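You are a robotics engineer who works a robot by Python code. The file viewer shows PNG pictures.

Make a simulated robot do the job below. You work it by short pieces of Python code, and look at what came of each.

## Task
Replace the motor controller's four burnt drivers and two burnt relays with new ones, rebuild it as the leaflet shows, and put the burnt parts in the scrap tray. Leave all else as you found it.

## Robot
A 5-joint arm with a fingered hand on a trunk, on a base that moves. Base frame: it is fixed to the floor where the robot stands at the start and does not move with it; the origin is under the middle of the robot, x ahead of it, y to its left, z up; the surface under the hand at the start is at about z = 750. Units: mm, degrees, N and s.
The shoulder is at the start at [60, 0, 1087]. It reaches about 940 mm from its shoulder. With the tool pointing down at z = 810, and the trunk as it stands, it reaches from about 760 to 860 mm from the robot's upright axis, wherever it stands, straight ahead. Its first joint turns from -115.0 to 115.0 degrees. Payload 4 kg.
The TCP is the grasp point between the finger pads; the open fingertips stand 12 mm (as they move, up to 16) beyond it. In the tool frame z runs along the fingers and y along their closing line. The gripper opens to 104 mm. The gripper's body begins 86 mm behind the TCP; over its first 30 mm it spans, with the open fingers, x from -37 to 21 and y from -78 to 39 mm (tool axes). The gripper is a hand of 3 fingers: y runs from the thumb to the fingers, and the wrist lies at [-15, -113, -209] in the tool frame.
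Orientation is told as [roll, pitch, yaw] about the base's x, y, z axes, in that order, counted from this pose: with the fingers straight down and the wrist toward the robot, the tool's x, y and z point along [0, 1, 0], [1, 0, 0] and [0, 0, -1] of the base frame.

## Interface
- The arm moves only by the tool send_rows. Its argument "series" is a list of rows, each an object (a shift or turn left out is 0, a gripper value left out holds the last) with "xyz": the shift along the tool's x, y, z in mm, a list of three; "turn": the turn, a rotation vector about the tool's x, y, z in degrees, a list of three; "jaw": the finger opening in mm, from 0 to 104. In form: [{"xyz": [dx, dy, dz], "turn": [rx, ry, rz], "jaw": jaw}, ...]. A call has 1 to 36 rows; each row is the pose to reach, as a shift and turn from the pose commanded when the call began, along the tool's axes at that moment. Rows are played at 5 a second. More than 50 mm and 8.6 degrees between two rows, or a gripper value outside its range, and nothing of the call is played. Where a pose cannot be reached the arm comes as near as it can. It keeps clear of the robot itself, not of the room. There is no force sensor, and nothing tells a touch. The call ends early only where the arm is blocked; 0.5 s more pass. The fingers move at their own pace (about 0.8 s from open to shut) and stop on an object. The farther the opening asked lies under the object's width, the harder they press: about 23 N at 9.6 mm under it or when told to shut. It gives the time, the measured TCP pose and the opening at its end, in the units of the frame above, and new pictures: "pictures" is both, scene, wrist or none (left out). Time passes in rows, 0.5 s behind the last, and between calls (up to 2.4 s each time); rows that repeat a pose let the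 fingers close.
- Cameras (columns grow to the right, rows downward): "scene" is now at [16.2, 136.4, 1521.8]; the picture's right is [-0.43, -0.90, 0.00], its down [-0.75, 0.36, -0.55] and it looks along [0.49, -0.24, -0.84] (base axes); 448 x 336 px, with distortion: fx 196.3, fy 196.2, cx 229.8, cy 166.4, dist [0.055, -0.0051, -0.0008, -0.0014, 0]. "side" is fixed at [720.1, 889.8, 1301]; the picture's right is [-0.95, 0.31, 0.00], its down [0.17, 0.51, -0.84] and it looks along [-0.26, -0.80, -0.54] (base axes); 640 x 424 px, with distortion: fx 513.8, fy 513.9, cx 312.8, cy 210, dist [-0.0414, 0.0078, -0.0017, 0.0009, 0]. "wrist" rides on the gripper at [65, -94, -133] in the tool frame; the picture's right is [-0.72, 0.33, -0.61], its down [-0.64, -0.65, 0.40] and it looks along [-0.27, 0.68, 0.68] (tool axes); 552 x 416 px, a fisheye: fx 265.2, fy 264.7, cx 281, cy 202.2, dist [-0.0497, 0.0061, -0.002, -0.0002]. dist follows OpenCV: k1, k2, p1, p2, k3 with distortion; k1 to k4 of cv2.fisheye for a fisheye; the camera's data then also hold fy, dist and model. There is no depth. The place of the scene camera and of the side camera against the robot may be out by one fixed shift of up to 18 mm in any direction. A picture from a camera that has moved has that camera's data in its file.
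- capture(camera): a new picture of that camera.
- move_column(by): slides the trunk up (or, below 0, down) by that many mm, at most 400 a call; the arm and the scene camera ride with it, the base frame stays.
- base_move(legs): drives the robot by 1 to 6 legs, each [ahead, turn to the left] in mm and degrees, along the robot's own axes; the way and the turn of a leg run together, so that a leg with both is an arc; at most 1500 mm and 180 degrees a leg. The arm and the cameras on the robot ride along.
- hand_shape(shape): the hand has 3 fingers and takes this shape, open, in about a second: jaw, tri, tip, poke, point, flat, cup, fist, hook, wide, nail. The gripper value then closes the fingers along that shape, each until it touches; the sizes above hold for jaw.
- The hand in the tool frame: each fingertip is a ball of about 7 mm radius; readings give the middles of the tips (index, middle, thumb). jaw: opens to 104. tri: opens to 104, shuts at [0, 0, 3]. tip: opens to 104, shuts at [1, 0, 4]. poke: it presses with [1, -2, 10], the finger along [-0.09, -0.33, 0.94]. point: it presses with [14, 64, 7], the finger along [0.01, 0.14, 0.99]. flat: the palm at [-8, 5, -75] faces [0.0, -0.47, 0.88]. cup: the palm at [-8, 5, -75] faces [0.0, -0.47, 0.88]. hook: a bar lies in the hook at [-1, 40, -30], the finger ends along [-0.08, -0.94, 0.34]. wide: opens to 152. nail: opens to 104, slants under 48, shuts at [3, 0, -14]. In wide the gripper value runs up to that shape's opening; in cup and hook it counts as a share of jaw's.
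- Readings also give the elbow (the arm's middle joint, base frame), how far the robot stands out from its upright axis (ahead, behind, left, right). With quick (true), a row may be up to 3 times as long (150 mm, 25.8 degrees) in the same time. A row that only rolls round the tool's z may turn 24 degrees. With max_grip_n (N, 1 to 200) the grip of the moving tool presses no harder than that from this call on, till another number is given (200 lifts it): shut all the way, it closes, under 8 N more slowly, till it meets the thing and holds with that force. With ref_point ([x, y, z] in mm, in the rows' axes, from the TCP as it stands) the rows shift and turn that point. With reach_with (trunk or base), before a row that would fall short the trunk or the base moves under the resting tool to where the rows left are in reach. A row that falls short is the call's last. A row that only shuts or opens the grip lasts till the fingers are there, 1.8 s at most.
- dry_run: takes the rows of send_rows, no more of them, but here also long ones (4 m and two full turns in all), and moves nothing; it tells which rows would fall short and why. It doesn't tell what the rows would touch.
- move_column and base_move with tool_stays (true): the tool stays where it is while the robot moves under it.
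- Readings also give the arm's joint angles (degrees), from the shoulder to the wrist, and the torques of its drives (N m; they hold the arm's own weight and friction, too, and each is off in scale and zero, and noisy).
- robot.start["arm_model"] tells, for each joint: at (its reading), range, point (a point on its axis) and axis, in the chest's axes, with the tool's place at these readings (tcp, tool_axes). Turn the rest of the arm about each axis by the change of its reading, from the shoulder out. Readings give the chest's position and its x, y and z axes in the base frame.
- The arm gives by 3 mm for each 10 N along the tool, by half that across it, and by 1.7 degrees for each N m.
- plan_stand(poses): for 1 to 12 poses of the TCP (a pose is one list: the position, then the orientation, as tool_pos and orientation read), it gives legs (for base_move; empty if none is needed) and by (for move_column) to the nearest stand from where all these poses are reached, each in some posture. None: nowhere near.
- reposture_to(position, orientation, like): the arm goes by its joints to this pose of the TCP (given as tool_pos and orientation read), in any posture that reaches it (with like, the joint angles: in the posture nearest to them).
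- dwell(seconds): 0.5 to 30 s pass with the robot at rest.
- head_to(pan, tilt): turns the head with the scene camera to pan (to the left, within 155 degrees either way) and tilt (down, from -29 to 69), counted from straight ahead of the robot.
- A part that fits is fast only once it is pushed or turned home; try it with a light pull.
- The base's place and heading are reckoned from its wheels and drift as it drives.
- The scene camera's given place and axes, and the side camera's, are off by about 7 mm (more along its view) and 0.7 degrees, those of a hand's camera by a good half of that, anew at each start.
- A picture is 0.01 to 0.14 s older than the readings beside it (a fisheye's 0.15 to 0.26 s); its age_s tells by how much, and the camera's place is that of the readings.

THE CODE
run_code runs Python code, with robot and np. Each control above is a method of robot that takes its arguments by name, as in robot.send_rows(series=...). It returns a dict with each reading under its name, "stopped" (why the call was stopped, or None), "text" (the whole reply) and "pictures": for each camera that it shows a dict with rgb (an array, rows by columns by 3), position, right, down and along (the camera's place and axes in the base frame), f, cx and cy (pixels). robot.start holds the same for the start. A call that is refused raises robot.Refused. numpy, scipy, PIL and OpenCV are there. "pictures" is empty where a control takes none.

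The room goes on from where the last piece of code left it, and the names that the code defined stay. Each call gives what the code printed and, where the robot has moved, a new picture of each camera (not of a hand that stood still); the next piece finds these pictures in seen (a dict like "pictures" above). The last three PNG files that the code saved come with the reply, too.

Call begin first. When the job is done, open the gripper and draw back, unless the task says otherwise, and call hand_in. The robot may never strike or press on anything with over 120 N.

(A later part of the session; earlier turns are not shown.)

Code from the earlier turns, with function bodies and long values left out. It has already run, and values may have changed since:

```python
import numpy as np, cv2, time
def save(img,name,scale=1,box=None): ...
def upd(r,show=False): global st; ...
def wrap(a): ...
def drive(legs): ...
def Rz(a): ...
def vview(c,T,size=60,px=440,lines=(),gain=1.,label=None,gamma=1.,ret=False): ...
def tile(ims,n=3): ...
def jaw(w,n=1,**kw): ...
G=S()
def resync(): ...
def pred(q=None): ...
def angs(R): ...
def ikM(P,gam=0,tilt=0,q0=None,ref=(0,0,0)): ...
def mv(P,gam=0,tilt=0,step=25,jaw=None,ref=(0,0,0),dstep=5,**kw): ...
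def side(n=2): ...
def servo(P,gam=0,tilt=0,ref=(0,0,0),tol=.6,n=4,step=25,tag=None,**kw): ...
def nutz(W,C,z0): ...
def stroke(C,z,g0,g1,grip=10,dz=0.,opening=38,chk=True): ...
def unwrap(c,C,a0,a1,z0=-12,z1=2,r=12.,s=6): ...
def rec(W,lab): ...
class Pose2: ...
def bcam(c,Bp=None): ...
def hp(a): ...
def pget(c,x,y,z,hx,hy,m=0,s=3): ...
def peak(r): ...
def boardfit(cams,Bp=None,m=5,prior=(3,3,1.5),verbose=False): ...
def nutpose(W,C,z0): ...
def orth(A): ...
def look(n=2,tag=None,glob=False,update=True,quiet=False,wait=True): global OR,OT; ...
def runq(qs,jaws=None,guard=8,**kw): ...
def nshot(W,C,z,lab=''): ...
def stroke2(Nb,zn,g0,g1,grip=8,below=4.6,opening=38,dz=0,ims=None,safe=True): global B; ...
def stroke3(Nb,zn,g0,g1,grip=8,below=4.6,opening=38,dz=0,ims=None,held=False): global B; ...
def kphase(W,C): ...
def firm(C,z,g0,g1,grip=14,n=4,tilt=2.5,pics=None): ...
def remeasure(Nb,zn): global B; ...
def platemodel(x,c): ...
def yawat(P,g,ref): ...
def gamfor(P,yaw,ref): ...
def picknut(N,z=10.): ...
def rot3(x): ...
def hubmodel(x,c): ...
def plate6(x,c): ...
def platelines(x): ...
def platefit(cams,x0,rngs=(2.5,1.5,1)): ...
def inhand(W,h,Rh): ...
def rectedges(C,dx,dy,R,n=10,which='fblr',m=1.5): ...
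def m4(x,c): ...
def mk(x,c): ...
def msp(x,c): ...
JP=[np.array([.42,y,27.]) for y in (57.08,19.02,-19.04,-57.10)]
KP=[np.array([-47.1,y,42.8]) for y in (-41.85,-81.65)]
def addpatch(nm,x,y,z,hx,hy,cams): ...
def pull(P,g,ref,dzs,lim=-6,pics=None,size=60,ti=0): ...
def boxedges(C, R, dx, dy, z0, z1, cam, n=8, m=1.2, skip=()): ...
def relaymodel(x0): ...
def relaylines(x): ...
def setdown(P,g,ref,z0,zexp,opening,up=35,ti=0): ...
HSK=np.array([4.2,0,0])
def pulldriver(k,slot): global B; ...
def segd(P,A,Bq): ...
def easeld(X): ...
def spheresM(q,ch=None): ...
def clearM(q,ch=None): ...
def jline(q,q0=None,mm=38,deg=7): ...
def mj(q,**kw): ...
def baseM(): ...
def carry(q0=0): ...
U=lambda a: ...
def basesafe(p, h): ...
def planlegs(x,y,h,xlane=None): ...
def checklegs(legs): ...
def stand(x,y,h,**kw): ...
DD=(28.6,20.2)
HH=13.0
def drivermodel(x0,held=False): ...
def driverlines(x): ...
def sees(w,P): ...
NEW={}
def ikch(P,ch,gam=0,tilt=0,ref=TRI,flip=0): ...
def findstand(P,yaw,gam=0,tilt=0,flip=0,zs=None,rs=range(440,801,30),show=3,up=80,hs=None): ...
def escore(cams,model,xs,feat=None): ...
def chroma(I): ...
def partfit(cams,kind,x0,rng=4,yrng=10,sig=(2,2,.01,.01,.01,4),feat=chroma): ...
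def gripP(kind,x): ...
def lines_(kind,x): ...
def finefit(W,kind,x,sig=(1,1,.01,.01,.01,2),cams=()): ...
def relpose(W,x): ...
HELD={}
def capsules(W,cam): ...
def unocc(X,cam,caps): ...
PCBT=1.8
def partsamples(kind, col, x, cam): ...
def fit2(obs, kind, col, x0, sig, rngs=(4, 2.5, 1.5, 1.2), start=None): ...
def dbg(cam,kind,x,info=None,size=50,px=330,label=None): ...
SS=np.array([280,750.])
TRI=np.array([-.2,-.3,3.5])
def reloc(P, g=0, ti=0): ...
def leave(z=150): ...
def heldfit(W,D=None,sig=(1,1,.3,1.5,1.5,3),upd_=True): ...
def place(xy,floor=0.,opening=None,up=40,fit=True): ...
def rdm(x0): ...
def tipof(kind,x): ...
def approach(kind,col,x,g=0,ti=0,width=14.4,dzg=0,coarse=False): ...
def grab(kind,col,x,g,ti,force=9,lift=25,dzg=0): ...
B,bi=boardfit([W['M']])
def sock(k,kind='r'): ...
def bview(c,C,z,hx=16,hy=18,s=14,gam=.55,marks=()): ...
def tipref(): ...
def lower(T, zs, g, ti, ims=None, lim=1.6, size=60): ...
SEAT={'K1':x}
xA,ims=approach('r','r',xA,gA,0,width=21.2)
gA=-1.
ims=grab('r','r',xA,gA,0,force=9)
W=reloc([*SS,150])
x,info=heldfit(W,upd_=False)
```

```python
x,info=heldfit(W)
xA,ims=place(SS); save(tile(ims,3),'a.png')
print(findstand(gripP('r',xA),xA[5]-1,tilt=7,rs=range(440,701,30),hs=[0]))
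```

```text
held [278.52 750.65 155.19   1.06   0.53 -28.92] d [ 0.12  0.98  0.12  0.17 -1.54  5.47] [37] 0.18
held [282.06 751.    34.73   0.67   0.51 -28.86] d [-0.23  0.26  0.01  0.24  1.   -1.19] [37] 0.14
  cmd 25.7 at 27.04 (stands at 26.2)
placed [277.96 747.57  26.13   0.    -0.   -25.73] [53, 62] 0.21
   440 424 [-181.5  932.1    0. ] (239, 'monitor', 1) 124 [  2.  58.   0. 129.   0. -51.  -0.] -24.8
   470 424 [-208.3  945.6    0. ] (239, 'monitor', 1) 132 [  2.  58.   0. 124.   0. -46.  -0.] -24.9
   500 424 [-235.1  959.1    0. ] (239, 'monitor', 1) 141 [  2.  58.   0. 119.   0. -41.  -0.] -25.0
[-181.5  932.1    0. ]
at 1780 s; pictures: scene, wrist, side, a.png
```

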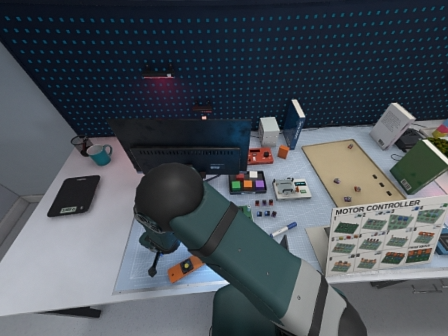

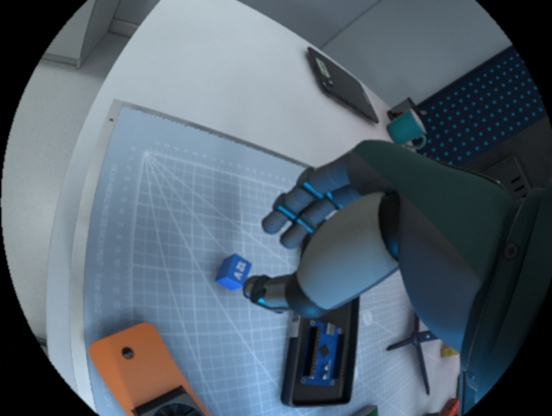

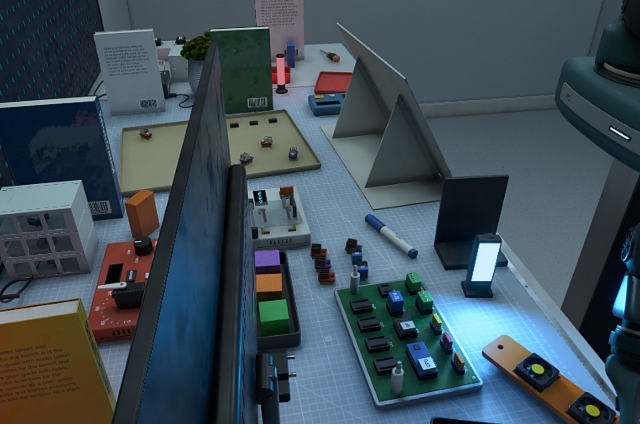

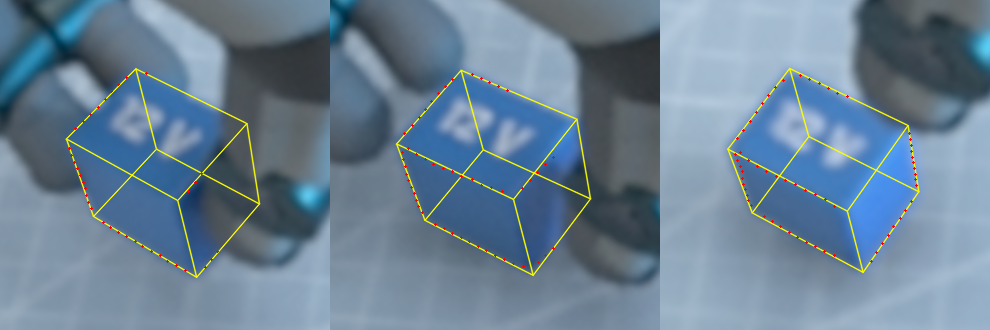

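```python
def yawat2(P,g,ti,ref=TRI): return angs(pred(ikM(P,g,ti,ref=ref))[1])[0]
def trim(P,yaw,g=0,ti=0,Pv=None,tol=.7,ref=TRI):
    # turn the base on the spot (this shifts the shoulder sideways) till the hand's yaw at P is right
    b=baseM(); d=wrap(yaw-yawat2(P,g,ti,ref))
    if abs(d)<tol: print('yaw ok',d); return None
    def f(h): return wrap(ikch(P,(G.c,Rz(h)),g,ti,ref=ref)[2]-ikch(P,(G.c,G.C),g,ti,ref=ref)[2]-d)
    hs=np.arange(-28,28.1,1); v=np.array([abs(f(h)) for h in hs]); ok=np.array([basesafe(b[:2],h)>25 for h in hs]); h=hs[np.argmin(v+1e3*~ok)]
    legs=[[0,float(h-b[2])]]; m,mb,end=checklegs(legs); print('trim',round(d,2),legs,m,mb)
    assert m[0]>25 and mb>20
    q=G.q.copy(); dp=G.dp.copy(); r=drive(legs); resync(); G.q=q; assert not r['stopped']
    if Pv is not None: mv(Pv,g,ti,ref=ref)
    W=look(glob=True,quiet=True); print('base',baseM(),'yaw left',wrap(yaw-yawat2(P,g,ti,ref))); return W
leave(150); carry(); stand(-215,949,0); W=reloc([*xA[:2],150],0,7)
print(yawat2(gripP('r',xA),0,7),xA[5])
```

```text
legs [[-158.5, 0.0], [0.0, 94.3], [613.5, 0.0], [0.0, -90.0]] (141, 'monitor', 1) 134 [-215.  949.    0.]
global (np.float64(0.4000000000000039), array([0.9, 1.8]), [array([1.6, 1. , 0.6, 0.5, 0.7], dtype=float32), array([2.2, 0.7, 0.7, 0.9, 1.1], dtype=float32)], np.float64(0.0085), 88053)
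#528 tool [277.19 747.38 150.  ] ang [-28.35   0.29   6.78] err [-0. -0. -0.] w 32.1 | n 984 0.123 0.98 [-0.38 -0.29 -0.83 -0.04 -0.08  0.01]
base [-221.52  964.88   -1.22]
-27.901343312593568 -25.73056166595804
at 1803 s; pictures: scene, wrist, side
```

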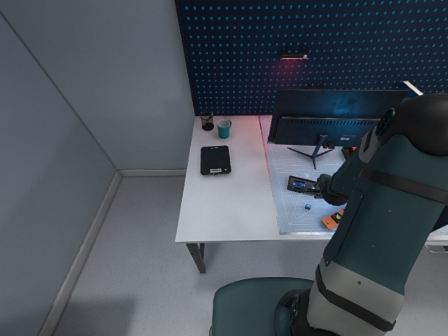

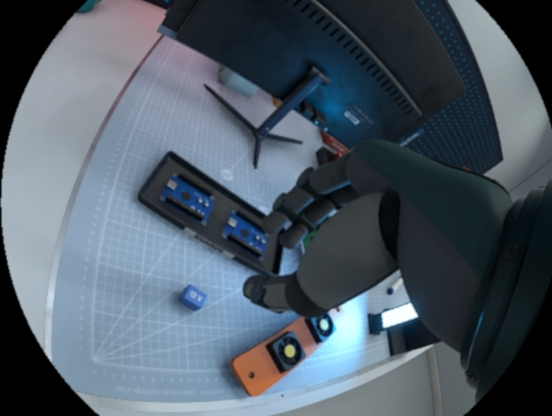

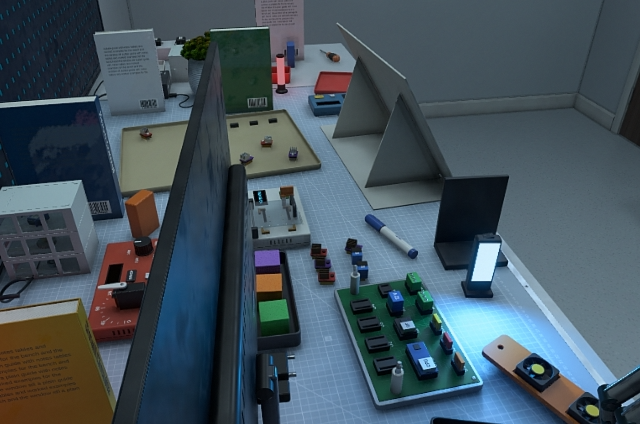

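```python
xA,ims=approach('r','r',xA,-.3,5,width=16.3)
ims+=grab('r','r',xA,-.3,5,force=10)
save(tile(ims,2),'a.png'); print(st['fingertips'])
```

```text
part [277.55 746.64  26.09   0.    -0.   -26.32] [68, 48] 0.32 hand yaw -27.548180866864847 (236, 'monitor', 1)
#532 servo [277.55 746.64  33.29] e [-0.91 -0.06 -0.51] ang [-27.62  -0.41   5.11] it 2 w 28.7 n 597 0.97
part [277.77 746.62  26.1    0.    -0.   -25.84] [47] 0.29
#537 servo [277.77 746.62  20.3 ] e [0.55 0.14 0.95] ang [-27.76  -0.21   5.07] it 4 w 28.7 n 556 0.95
tips [[22.1, 10.2, 2.1], [21.1, -8.9, 3.5], [-19.8, 0.2, -0.1]] (237, 'monitor', 1)
gripped [278.68 745.97  26.09   1.46  -1.29 -27.52] d [ 0.9  -0.65 -0.    1.46 -1.29 -1.68] [41] 0.16 13.9 [[9.1, 13.9, 4.3], [-9.1, 13.3, 4.4], [-0.1, -13.4, 3.2]]
held [276.47 745.18  49.25   2.43  -1.51 -26.52] d [-0.07 -0.24 -0.02  1.22 -0.47  0.81] [35] 0.19
in hand [-1.02  0.77 -1.35] yaw off 1.0254974865780753 13.9
[[9.1, 13.9, 4.3], [-9.1, 13.3, 4.4], [-0.1, -13.4, 3.2]]
at 1820 s; pictures: scene, wrist, side, a.png
```

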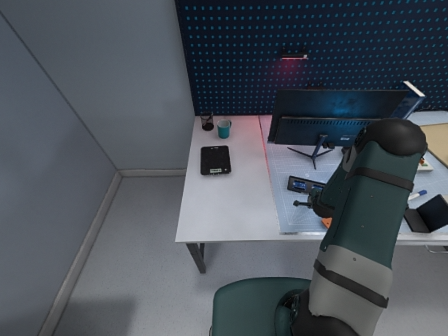

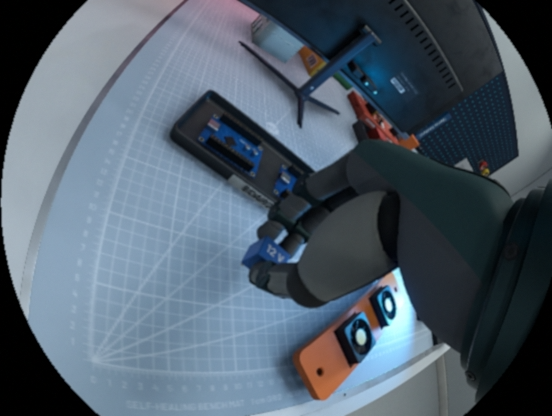

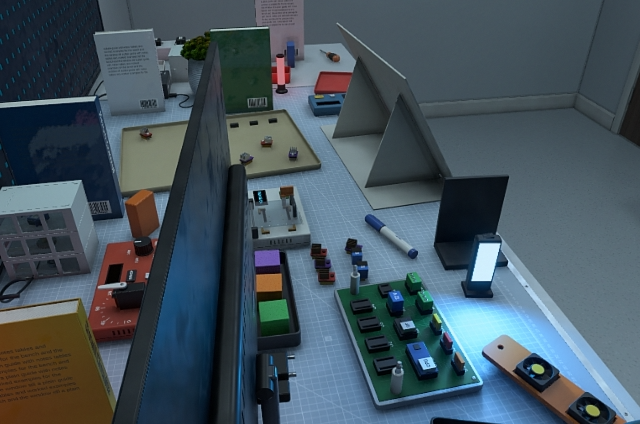

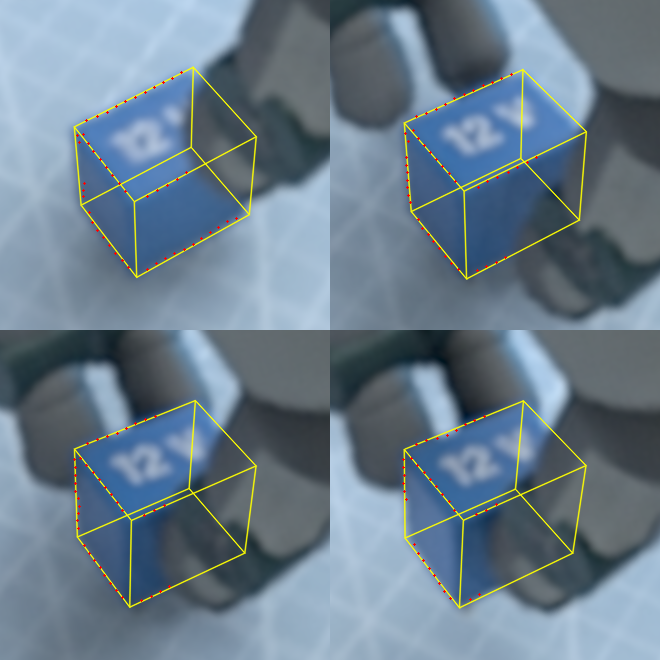

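```python
def servo(P,gam=0,tilt=0,ref=(0,0,0),tol=.6,n=4,step=25,tag=None,**kw):
    P=np.array(P,float); tol=np.broadcast_to(tol,3)
    for i in range(n):
        mv(P,gam,tilt,step,ref=ref,**kw); dp=G.dp.copy(); W=look(quiet=True,tag=tag); e=W['p']+W['R']@np.array(ref,float)-P
        d=G.dp-dp; gain=np.where(np.abs(d)>1.5,.85,.5 if i<2 else .35); G.dp=dp+gain*d
        if (np.abs(e)<tol).all(): break
    print('#%d servo'%W['id'],np.array(P),'e',e,'ang',angs(W['R']),'it',i+1,'w',st['gripper_width'],'n',W['info']['n'],W['info'].get('inl'))
    return W
leave(160); carry(); stand(-141.6,356.8,0); K=B(KP[1]); W=reloc([365,440,160],0,5); B,bi=boardfit(W['M']); print(B,bi); D=side(3); x,info=heldfit(W,D)
off=wrap(x[5]-angs(W['R'])[0]); print('off',off,'hand yaw at K2',yawat2([*K[:2],37],0,5))
save(tile([dbg(W['M'],'r',x,info,px=440),dbg(D,'r',x,info,px=440)],2),'a.png')
```

```text
legs [[0.0, -88.2], [608.1, 0.0], [0.0, 89.4], [73.4, 0.0]] (113, 'easel', 0) 127 [-141.6  356.8    0. ]
global (np.float64(-0.2999999999999967), array([ 1.9, -0.1]), [array([2.9, 1.5, 1.4, 1.3, 1.3], dtype=float32), array([3.4, 1.8, 1.8, 2.2, 1.9], dtype=float32)], np.float64(0.017), 57781)
#540 tool [360.62 439.26 163.56] ang [ 7.69 -0.25  5.07] err [-0.02 -0.03 -0.06] w 14.1 | n 1783 0.148 0.97 [ 0.25 -0.14 -0.22  0.02  0.02  0.01]
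base [-182.72  366.48   -4.43]
Pose(433.24,455.99,1.58) {'n': 18, 'med': 0.1}
held [360.85 439.25 166.39   0.11   0.45   7.79] d [-0.54  0.9   1.42 -2.56  2.22 -0.94] [33, 38] 0.18
off 0.10190280327211099 hand yaw at K2 -0.3835894203088011
at 1841 s; pictures: scene, wrist, side, a.png
```

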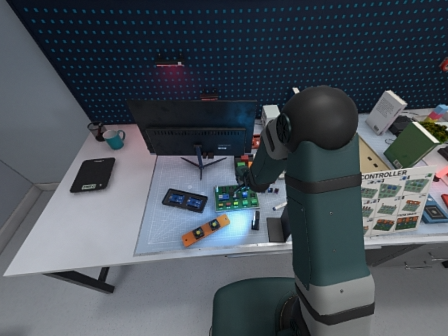

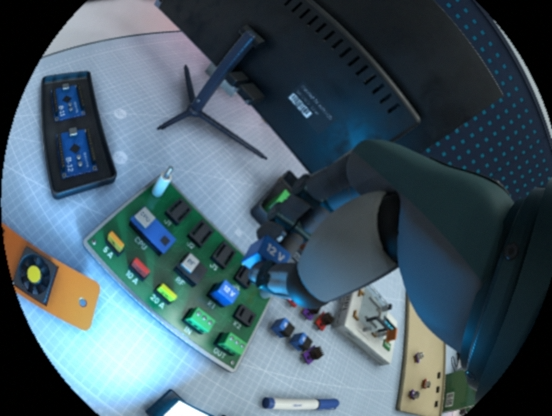

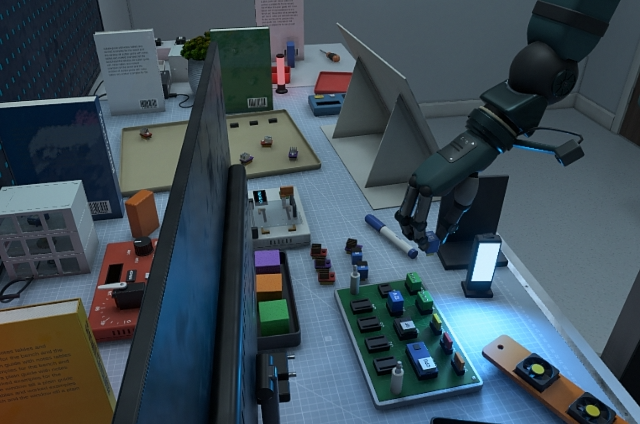

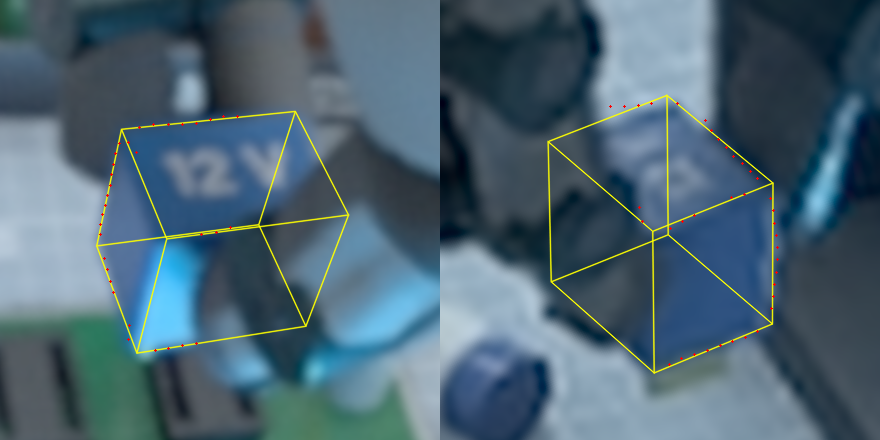

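```python
g,ti=-.5,5; K=B(KP[1]); ht=tipref()
mv([*(K[:2]+[-8,0]),85],g,ti,ref=ht); W=look(quiet=True)
mv([*(K[:2]+[-3,0]),50],g,ti,ref=ht,step=10); W=look(quiet=True,n=4); D=side(4); B,bi=boardfit(W['M']); K=B(KP[1]); print(B,bi)
x,info=heldfit(W,D,sig=(1.5,1.5,1.5,3,3,3)); print('tip',tipof('r',x),K,angs(W['R']),HELD['h'])
save(tile([dbg(W['M'],'r',x,info,px=440),dbg(D,'r',x,info,px=440),vview(W['M'],[*K[:2],45],120,440,gamma=.6),vview(D,[*K[:2],55],120,440,gamma=.6)],2),'a.png')
```

```text
Pose(433.09,456.05,1.64) {'n': 17, 'med': 0.07}
held [384.67 372.01  76.28  -0.87  -1.72  -0.79] d [-0.54  0.32  0.4  -0.61 -2.05 -1.08] [35, 47] 0.2
tip [385.46 371.59  49.79] [388.34 373.09  42.8 ] [ 0.23 -0.62  5.2 ] [ 0.26 -0.01 -3.26]
at 1845 s; pictures: scene, wrist, side, a.png
```

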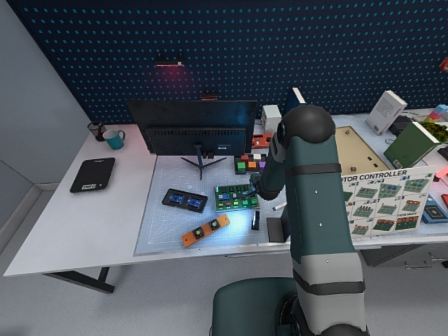

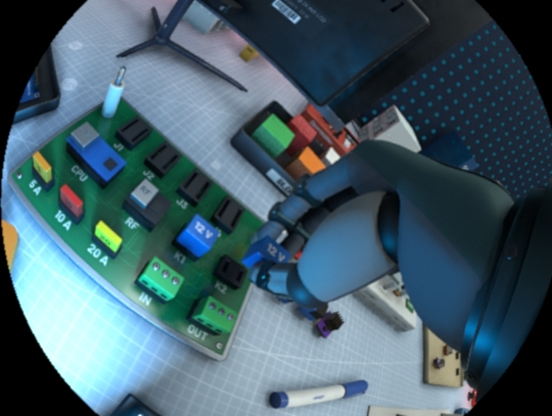

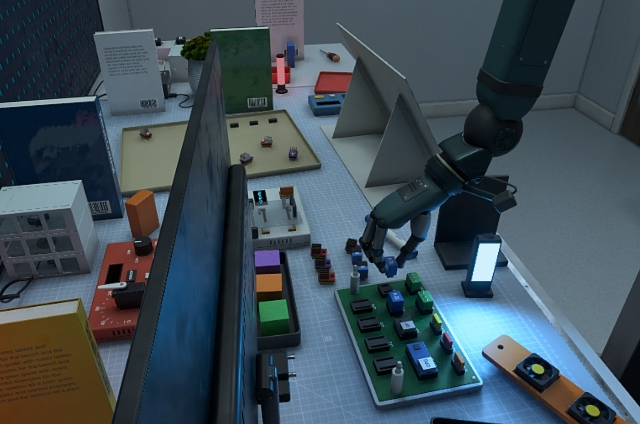

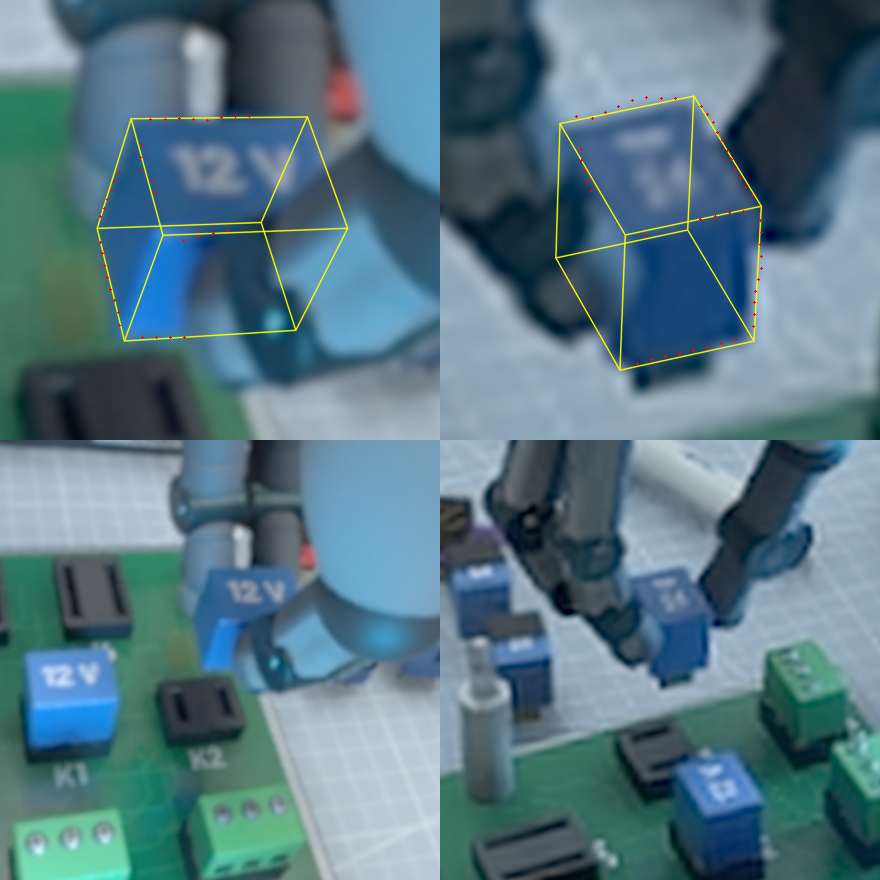

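```python
g,ti=-.8,4.2; ht=tipref(); K=B(KP[1]+[0,.1,0])
W=servo(np.array([*K[:2],31]),g,ti,ref=ht,tol=.8,n=2,step=6); W=look(quiet=True,n=4,update=False); D=side(4); x,info=heldfit(W,D,sig=(1,1,1,2,2,2)); ht=tipref()
W=servo(np.array([*K[:2],26.5]),g,ti,ref=ht,tol=(.45,.45,1),n=5,step=5)
D=side(3); x,info=heldfit(W,D,upd_=False); print('tip',tipof('r',x),K)
save(tile([dbg(W['M'],'r',x,info,px=440),dbg(D,'r',x,info,px=440),vview(W['M'],[*K[:2],35],70,440,gamma=.6),vview(D,[*K[:2],50],100,440,gamma=.6)],2),'a.png')
```

```text
#544 servo [388.34 373.19  31.  ] e [-0.31  0.62  0.21] ang [ 0.6  -0.7   4.16] it 2 w 14.8 n 1248 0.97
held [387.54 374.61  57.83  -2.2   -1.07   0.13] d [-0.17  0.33  0.14 -1.23 -0.39  0.56] [36, 53] 0.11
#547 servo [388.34 373.19  26.5 ] e [ 0.36 -0.43 -0.45] ang [ 0.56 -0.74  4.15] it 2 w 14.8 n 1199 0.97
held [388.19 373.82  52.54  -2.3   -1.13   0.52] d [-0.01  0.03  0.01 -0.06 -0.07  0.42] [37, 53] 0.11
tip [388.72 372.76  26.07] [388.34 373.19  42.8 ]
at 1850 s; pictures: scene, wrist, side, a.png
```

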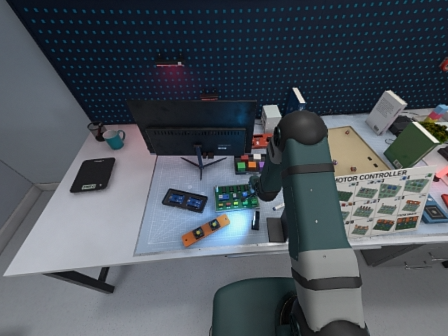

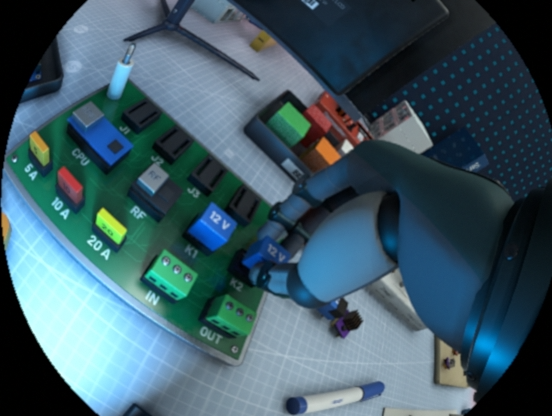

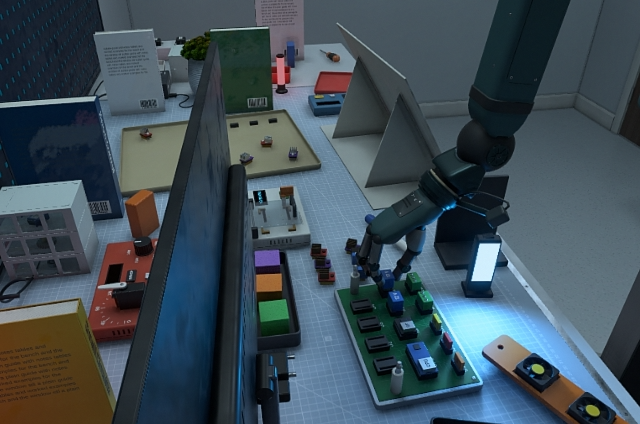

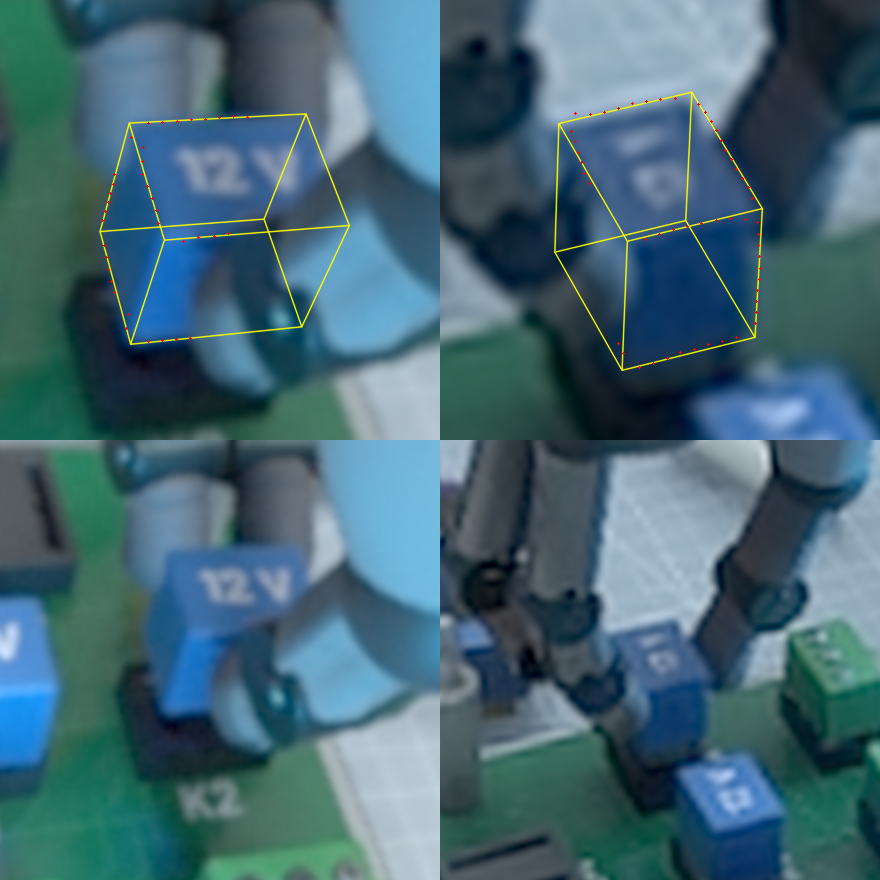

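```python
g=-.3; ims=[]
W,x=lower(K[:2]+[-.2,0],[24.5,23,21.5,20,18.5],g,ti,ims)
D=side(4); x,info=heldfit(W,D,sig=(2,2,2,4,4,4),upd_=False); print('tip',tipof('r',x),K)
ims.append(dbg(D,'r',x,info,size=60))
save(tile(ims,3),'a.png')
```

```text
cmd 24.5 hand e [-0.41 -0.13  0.24] part [387.3 374.1  51.2  -2.4  -1.    1.2] w 14.8 Pose(433.07,456.04,1.61) 17
cmd 23.0 hand e [ 0.36 -0.09 -0.01] part [388.  374.   49.7  -2.1  -1.6   1. ] w 14.7 Pose(433.05,456.02,1.60) 17
cmd 21.5 hand e [ 0.3  -0.06  0.76] part [388.  373.9  49.1  -1.9  -1.7   1.9] w 14.7 Pose(433.07,456.03,1.60) 17
cmd 20.0 hand e [ 0.42 -0.04  1.59] part [388.1 373.7  48.5  -1.4  -1.6   1.9] w 14.6 Pose(433.07,456.03,1.60) 17
cmd 18.5 hand e [ 0.56 -0.17  2.04] part [388.  373.6  48.   -0.9  -1.2   2.9] w 14.7 Pose(433.04,456.02,1.60) 17
held [388.12 373.63  47.9   -1.06  -0.94   2.58] d [-0.01 -0.43  0.89  1.17  0.27  2.47] [38, 48] 0.11
tip [388.57 373.16  21.41] [388.34 373.19  42.8 ]
at 1856 s; pictures: scene, wrist, side, a.png
```

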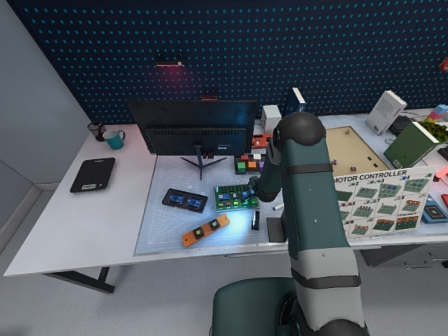

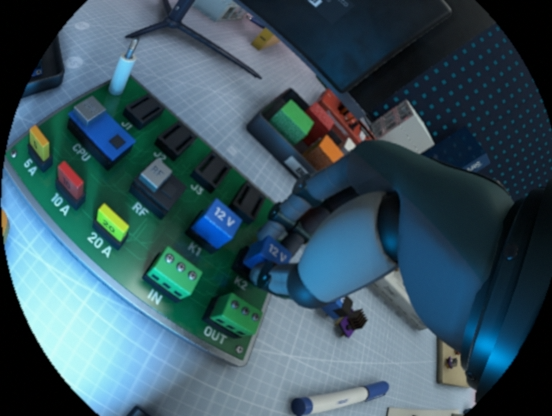

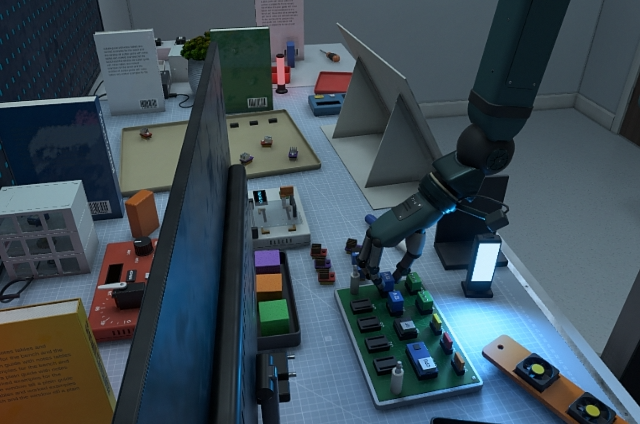

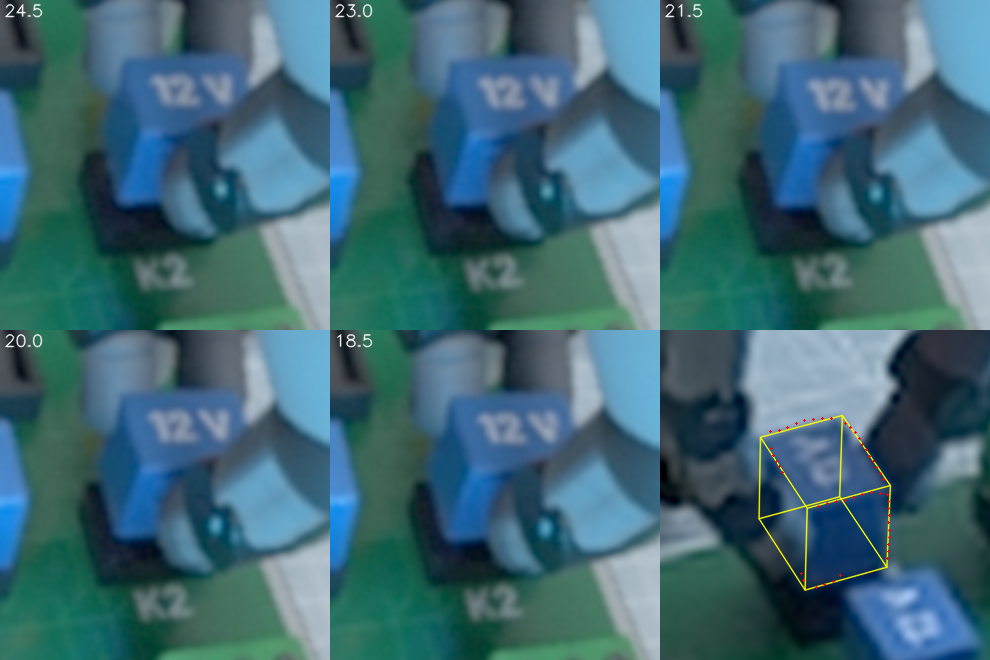

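```python
ims=[]; T=K[:2]+[-.4,-.3]
W,x=lower(T,[17],g,ti,ims,lim=6)
jaw(0,max_grip_n=18)
W,x=lower(T,[15.5,14,12.5,11,9.7,8.5],g,ti,ims,lim=6.3)
D=side(4); x,info=heldfit(W,D,sig=(2,2,2,4,4,4),upd_=False); print('tip',tipof('r',x),K,st['fingertips'])
ims.append(dbg(D,'r',x,info,size=60))
save(tile(ims,4),'a.png')
```

```text
cmd 17.0 hand e [ 0.57 -0.69  3.31] part [387.5 373.   47.7   0.3  -1.8   1. ] w 15.1 Pose(433.05,456.04,1.60) 17
cmd 15.5 hand e [ 0.77 -0.67  3.73] part [387.7 372.6  47.1   1.   -1.6   0.9] w 15.4 Pose(433.05,456.03,1.59) 17
cmd 14.0 hand e [ 0.44 -0.31  4.82] part [387.3 373.   46.9   0.3  -2.4   1.5] w 15.5 Pose(433.04,456.03,1.59) 17
cmd 12.5 hand e [ 0.8  -0.27  3.42] part [387.9 372.8  43.6   0.8  -1.4   1.1] w 15.4 Pose(433.05,456.00,1.58) 17
cmd 11.0 hand e [0.8  0.1  4.22] part [388.  373.3  43.2  -0.7  -1.7   1.4] w 15.5 Pose(433.06,456.01,1.58) 17
cmd 9.7 hand e [ 0.84 -0.01  5.24] part [388.2 373.3  43.1  -0.7  -1.1   1.8] w 15.5 Pose(433.05,456.02,1.58) 17
cmd 8.5 hand e [0.87 0.13 6.39] part [388.2 373.4  43.2  -0.8  -1.4   2.1] w 15.5 Pose(433.04,456.01,1.58) 17
held [387.97 373.47  43.4   -0.88  -1.33   1.78] d [-0.08 -0.5   2.03  1.18  0.3   1.92] [36, 47] 0.11
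tip [388.6  373.08  16.91] [388.34 373.19  42.8 ] [[8.1, 12.1, 2.7], [-9.2, 12.3, 3.4], [-0.7, -13.4, 2.1]]
at 1864 s; pictures: scene, wrist, side, a.png
```

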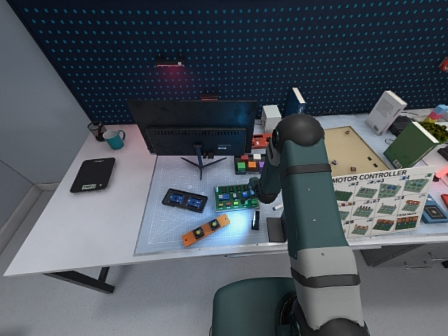

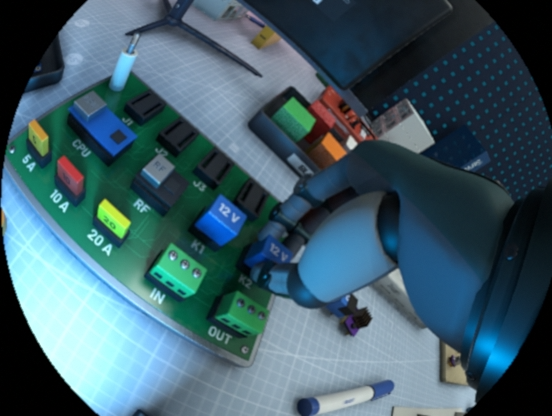

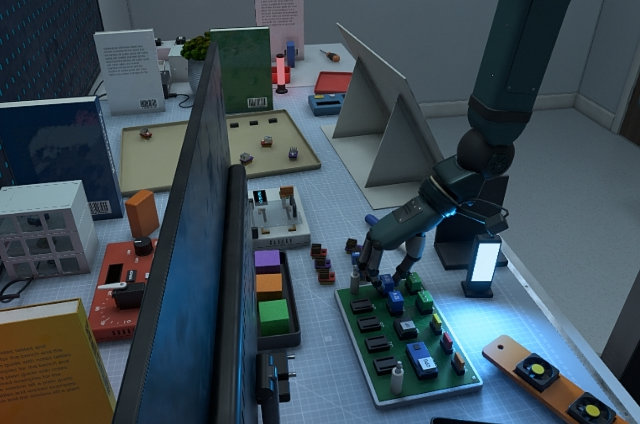

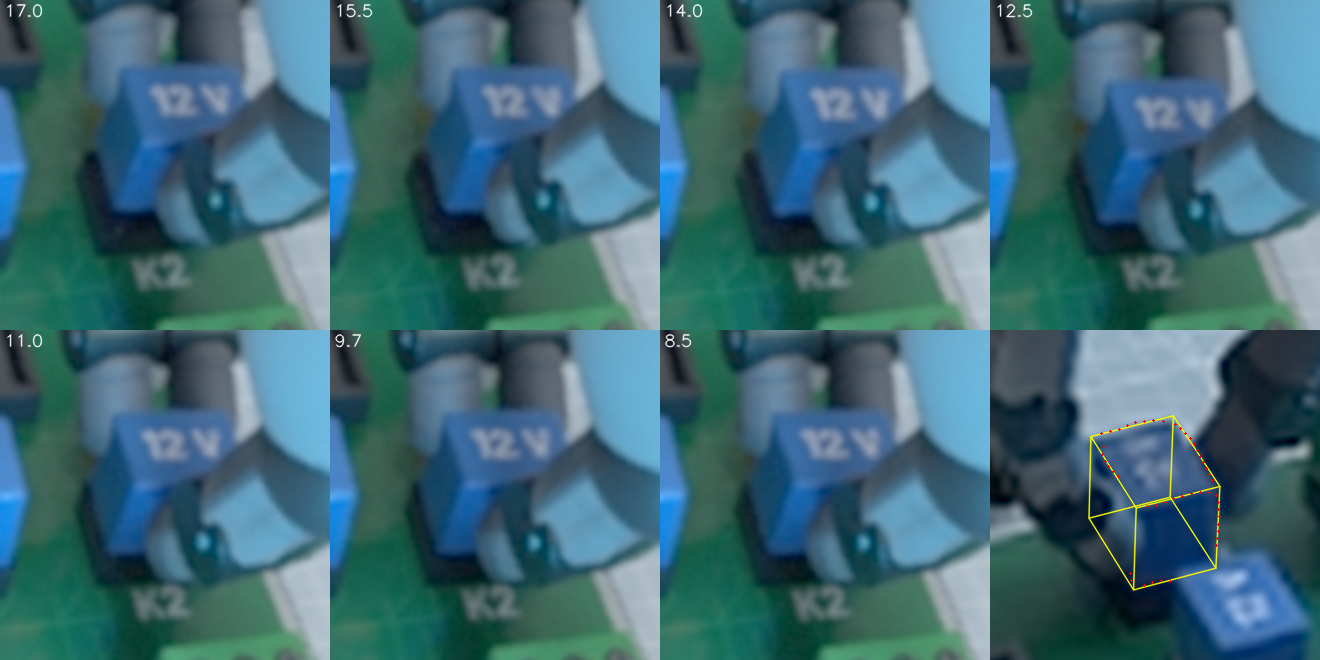

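```python
ht=tipref(); mv([*T,14.],g,ti,ref=ht,step=3); jaw(23,max_grip_n=5); mv([*(T+[-.5,0]),30],g,ti,ref=ht,step=5); mv([*(T+[-4,0]),55],g,ti,ref=ht,step=8); W=look(quiet=True,n=4); D=side(4)
mv([*(T+[-10,50]),75],g,ti,ref=ht,step=15); W2=look(quiet=True,n=4); B,bi=boardfit([W['M'],W2['M']]); print(B,bi)
ims=[]
for k in (0,1):
    x,info=fit2([(W['M'],W,None),(W2['M'],W2,None),(D,W,None)],'r','r',[*B(KP[k])[:2],42.8,0,0,B.a],[1,1,2,2,2,3]); print(x,info['n'],info['med'],B.inv(x[:3])); SEAT['K%d'%(k+1)]=x
    ims+=[dbg(c,'r',x,info,size=60) for c in (W['M'],W2['M'],D)]
save(tile(ims,3),'a.png')
```

```text
Pose(433.07,456.05,1.63) {'n': 34, 'med': 0.08}
[386.54 412.95  42.82  -1.2   -2.73   0.57] [77, 53, 74] 0.2 [-47.74 -41.76  42.82]
[387.96 373.2   43.04  -0.35  -2.     1.  ] [58, 34, 61] 0.19 [-47.45 -81.54  43.04]
at 1871 s; pictures: scene, wrist, side, a.png
```

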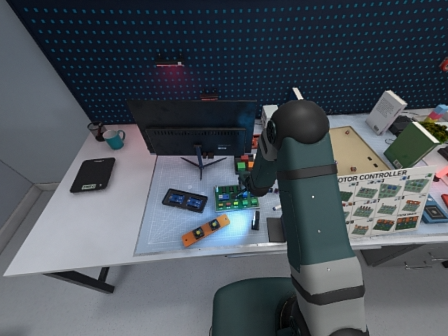

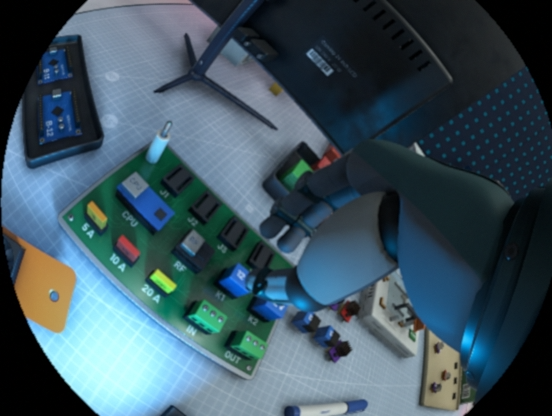

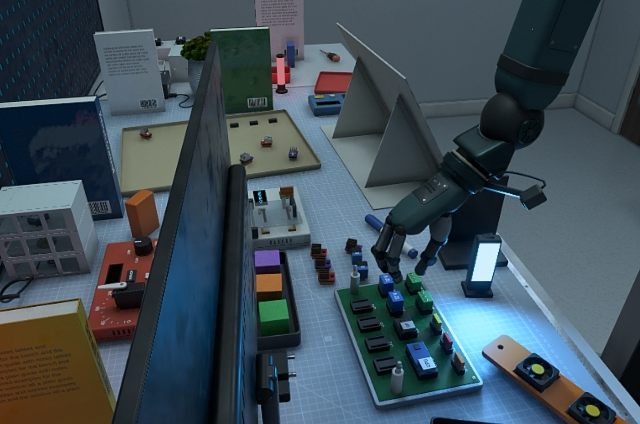

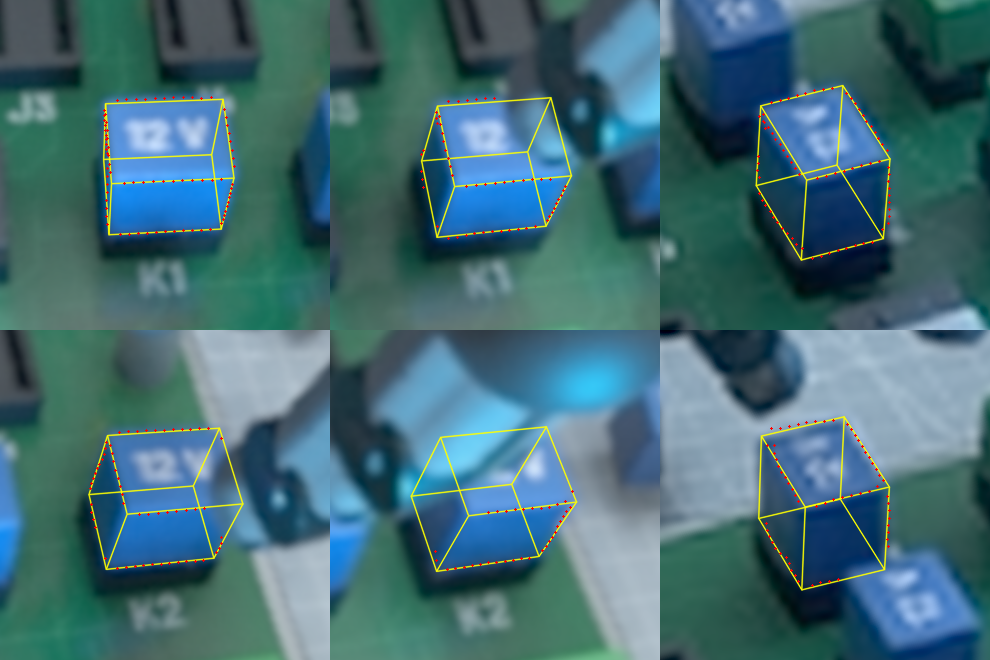

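```python
ims=[bview(c,JP[k],22.6,hx=18,hy=15,s=11) for c in (W['M'],D) for k in range(4)]
save(tile(ims,4),'a.png'); print(DD,HH,PCBT,HSK)
```

```text
(28.6, 20.2) 13.0 1.8 [4.2 0.  0. ]
at 1871 s; pictures: a.png
```

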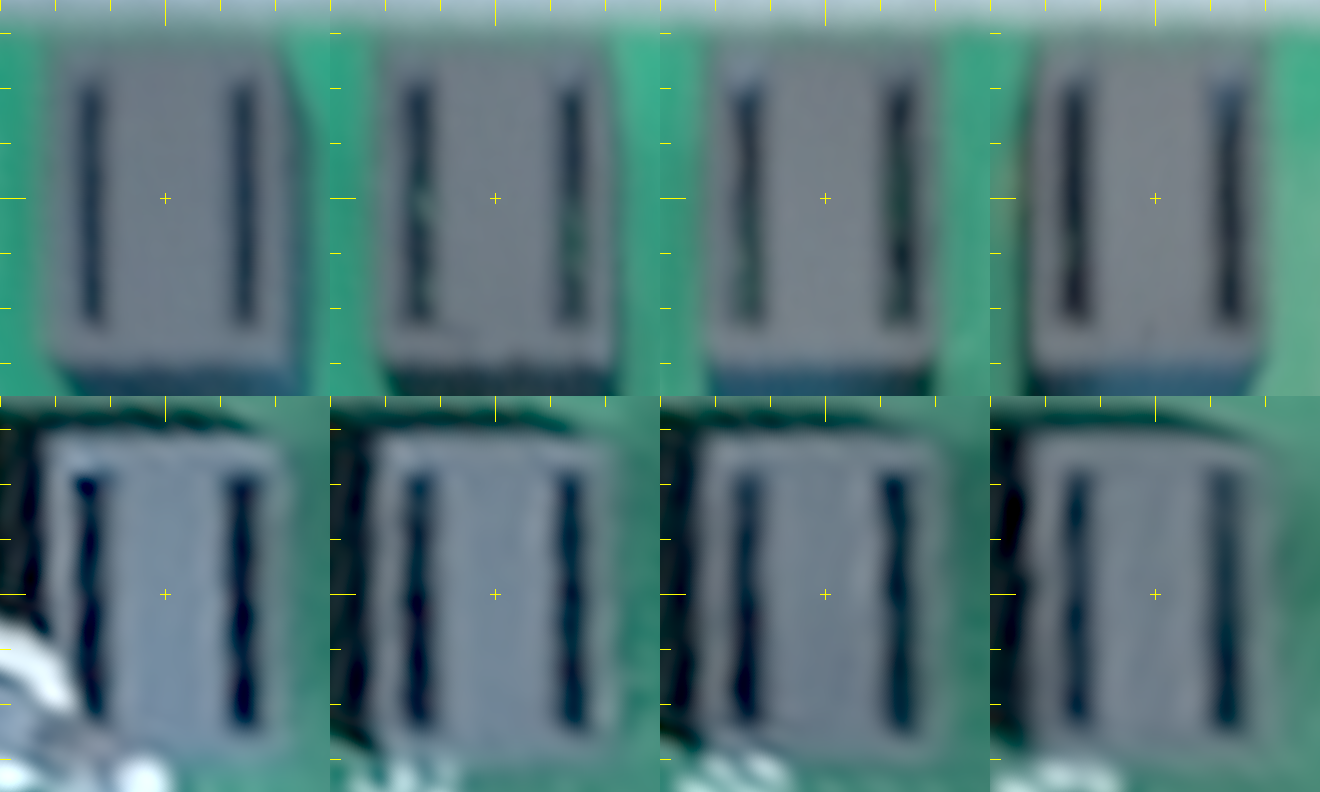

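```python
JT=[np.array([.1,j[1],27.]) for j in JP]
leave(160); carry(); stand(36,360,0); W=reloc([540,-70,170]); xP=NEW['P2'].copy(); xP[2]=13.6
print(basesafe(baseM()[:2],baseM()[2]),yawat2(gripP('d',xP),0,0),xP[5]-90)
mv(gripP('d',xP)+[0,0,80],0,0,ref=TRI,jaw=26); W=look(n=3)
x,info=fit2([(W['M'],W,None)],'d','purple',xP,[2,2,.1,.01,.01,4]); print(x,info['n'],info['med'])
save(tile([dbg(W['M'],'d',x,info,size=60,px=500),vview(W['M'],xP[:3],200,500,gamma=.7)],2),'a.png')
```

```text
legs [[0.0, 15.8], [-32.9, 0.0], [0.0, -11.3], [251.0, 0.0]] (4, 'monitor', 1) 78 [ 36. 360.   0.]
Traceback (most recent call last):
  File "code126", line 3, in <module>
    leave(160); carry(); stand(36,360,0); W=reloc([540,-70,170]); xP=NEW['P2'].copy(); xP[2]=13.6
                         ~~~~~^^^^^^^^^^
  File "code81", line 64, in stand
    assert m[0]>35 and mb>20
           ^^^^^^^^^^^^^^^^^
AssertionError
at 1875 s; pictures: scene, wrist, side
```

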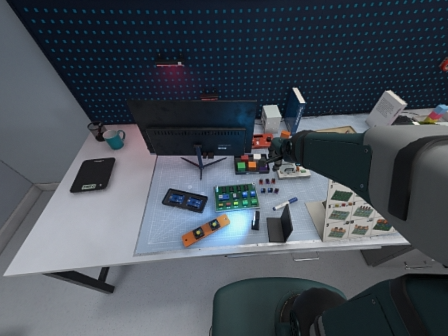

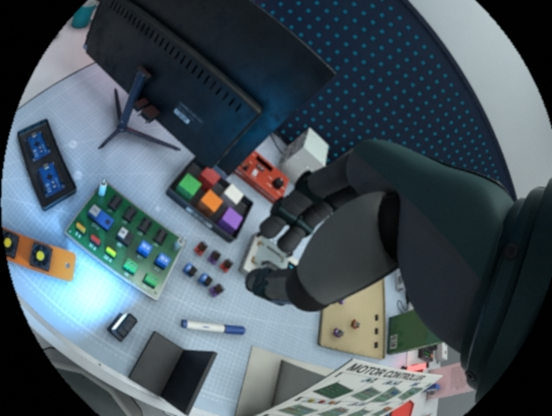

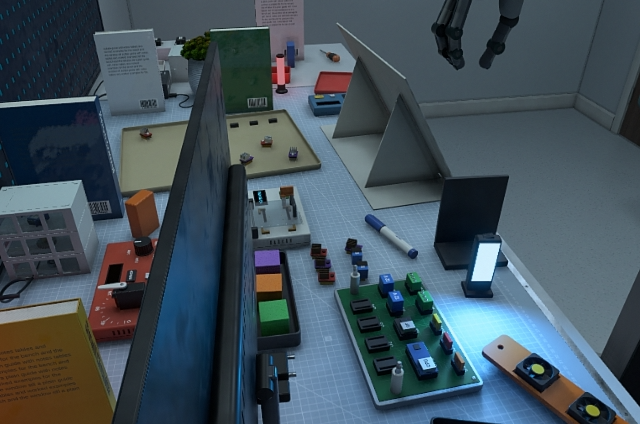

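```python
def direct(x,y,h=None):
    b=baseM(); d=np.array([x,y])-b[:2]; L=np.linalg.norm(d); a=np.degrees(np.arctan2(d[1],d[0]))
    if abs(wrap(a-b[2]))>90: a=wrap(a+180); L=-L
    legs=[[0,wrap(a-b[2])],[L,0]]+([[0,wrap(h-a)]] if h is not None and abs(wrap(h-a))>1 else [])
    legs=[l for l in legs if abs(l[0])>1 or abs(l[1])>.3]
    m,mb,end=checklegs(legs); print('legs',np.round(legs,1).tolist(),m,mb,end); assert m[0]>35 and mb>20
    q=G.q.copy(); r=drive(legs); resync(); G.q=q; assert not r['stopped'],r['text']
carry(40); direct(36,360); W=reloc([540,-70,170]); xP=NEW['P2'].copy(); xP[2]=13.6
print(basesafe(baseM()[:2],baseM()[2]),yawat2(gripP('d',xP),0,0),xP[5]-90)
mv(gripP('d',xP)+[0,0,80],0,0,ref=TRI,jaw=26); W=look(n=3)
x,info=fit2([(W['M'],W,None)],'d','purple',xP,[2,2,.1,.01,.01,4]); print(x,info['n'],info['med'])
save(tile([dbg(W['M'],'d',x,info,size=60,px=500),vview(W['M'],xP[:3],200,500,gamma=.7)],2),'a.png')
```

```text
legs [[0.0, 2.7], [218.8, 0.0]] (88, 'easel', 0) 82 [ 36.  360.   -1.7]
global (np.float64(0.1000000000000032), array([-0.1, -0.6]), [array([2.7, 1.3, 1.2, 1.2, 1.1], dtype=float32), array([3.3, 1.7, 1.9, 2. , 1.9], dtype=float32)], np.float64(0.0161), 58730)
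#562 tool [540.41 -66.8  173.88] ang [-44.98  -0.03  -0.27] err [-0.03  0.04 -0.12] w 21.9 | n 1560 0.134 0.95 [-0.75  1.09  1.77 -0.02 -0.05 -0.04]
base [ 33.71 361.13  -1.46]
84 -46.25647978481836 -46.887651327254346
#563 tool [ 569.64 -118.46  107.76] ang [-46.22  -0.09  -0.08] err [-0.16 -1.66  0.46] w 24.3 | n 1235 0.149 0.96 [-0.38 -0.33 -1.18  0.07  0.03 -0.02]
[ 566.04 -120.88   13.6     0.     -0.     43.84] [57] 0.19
at 1885 s; pictures: scene, wrist, side, a.png
```

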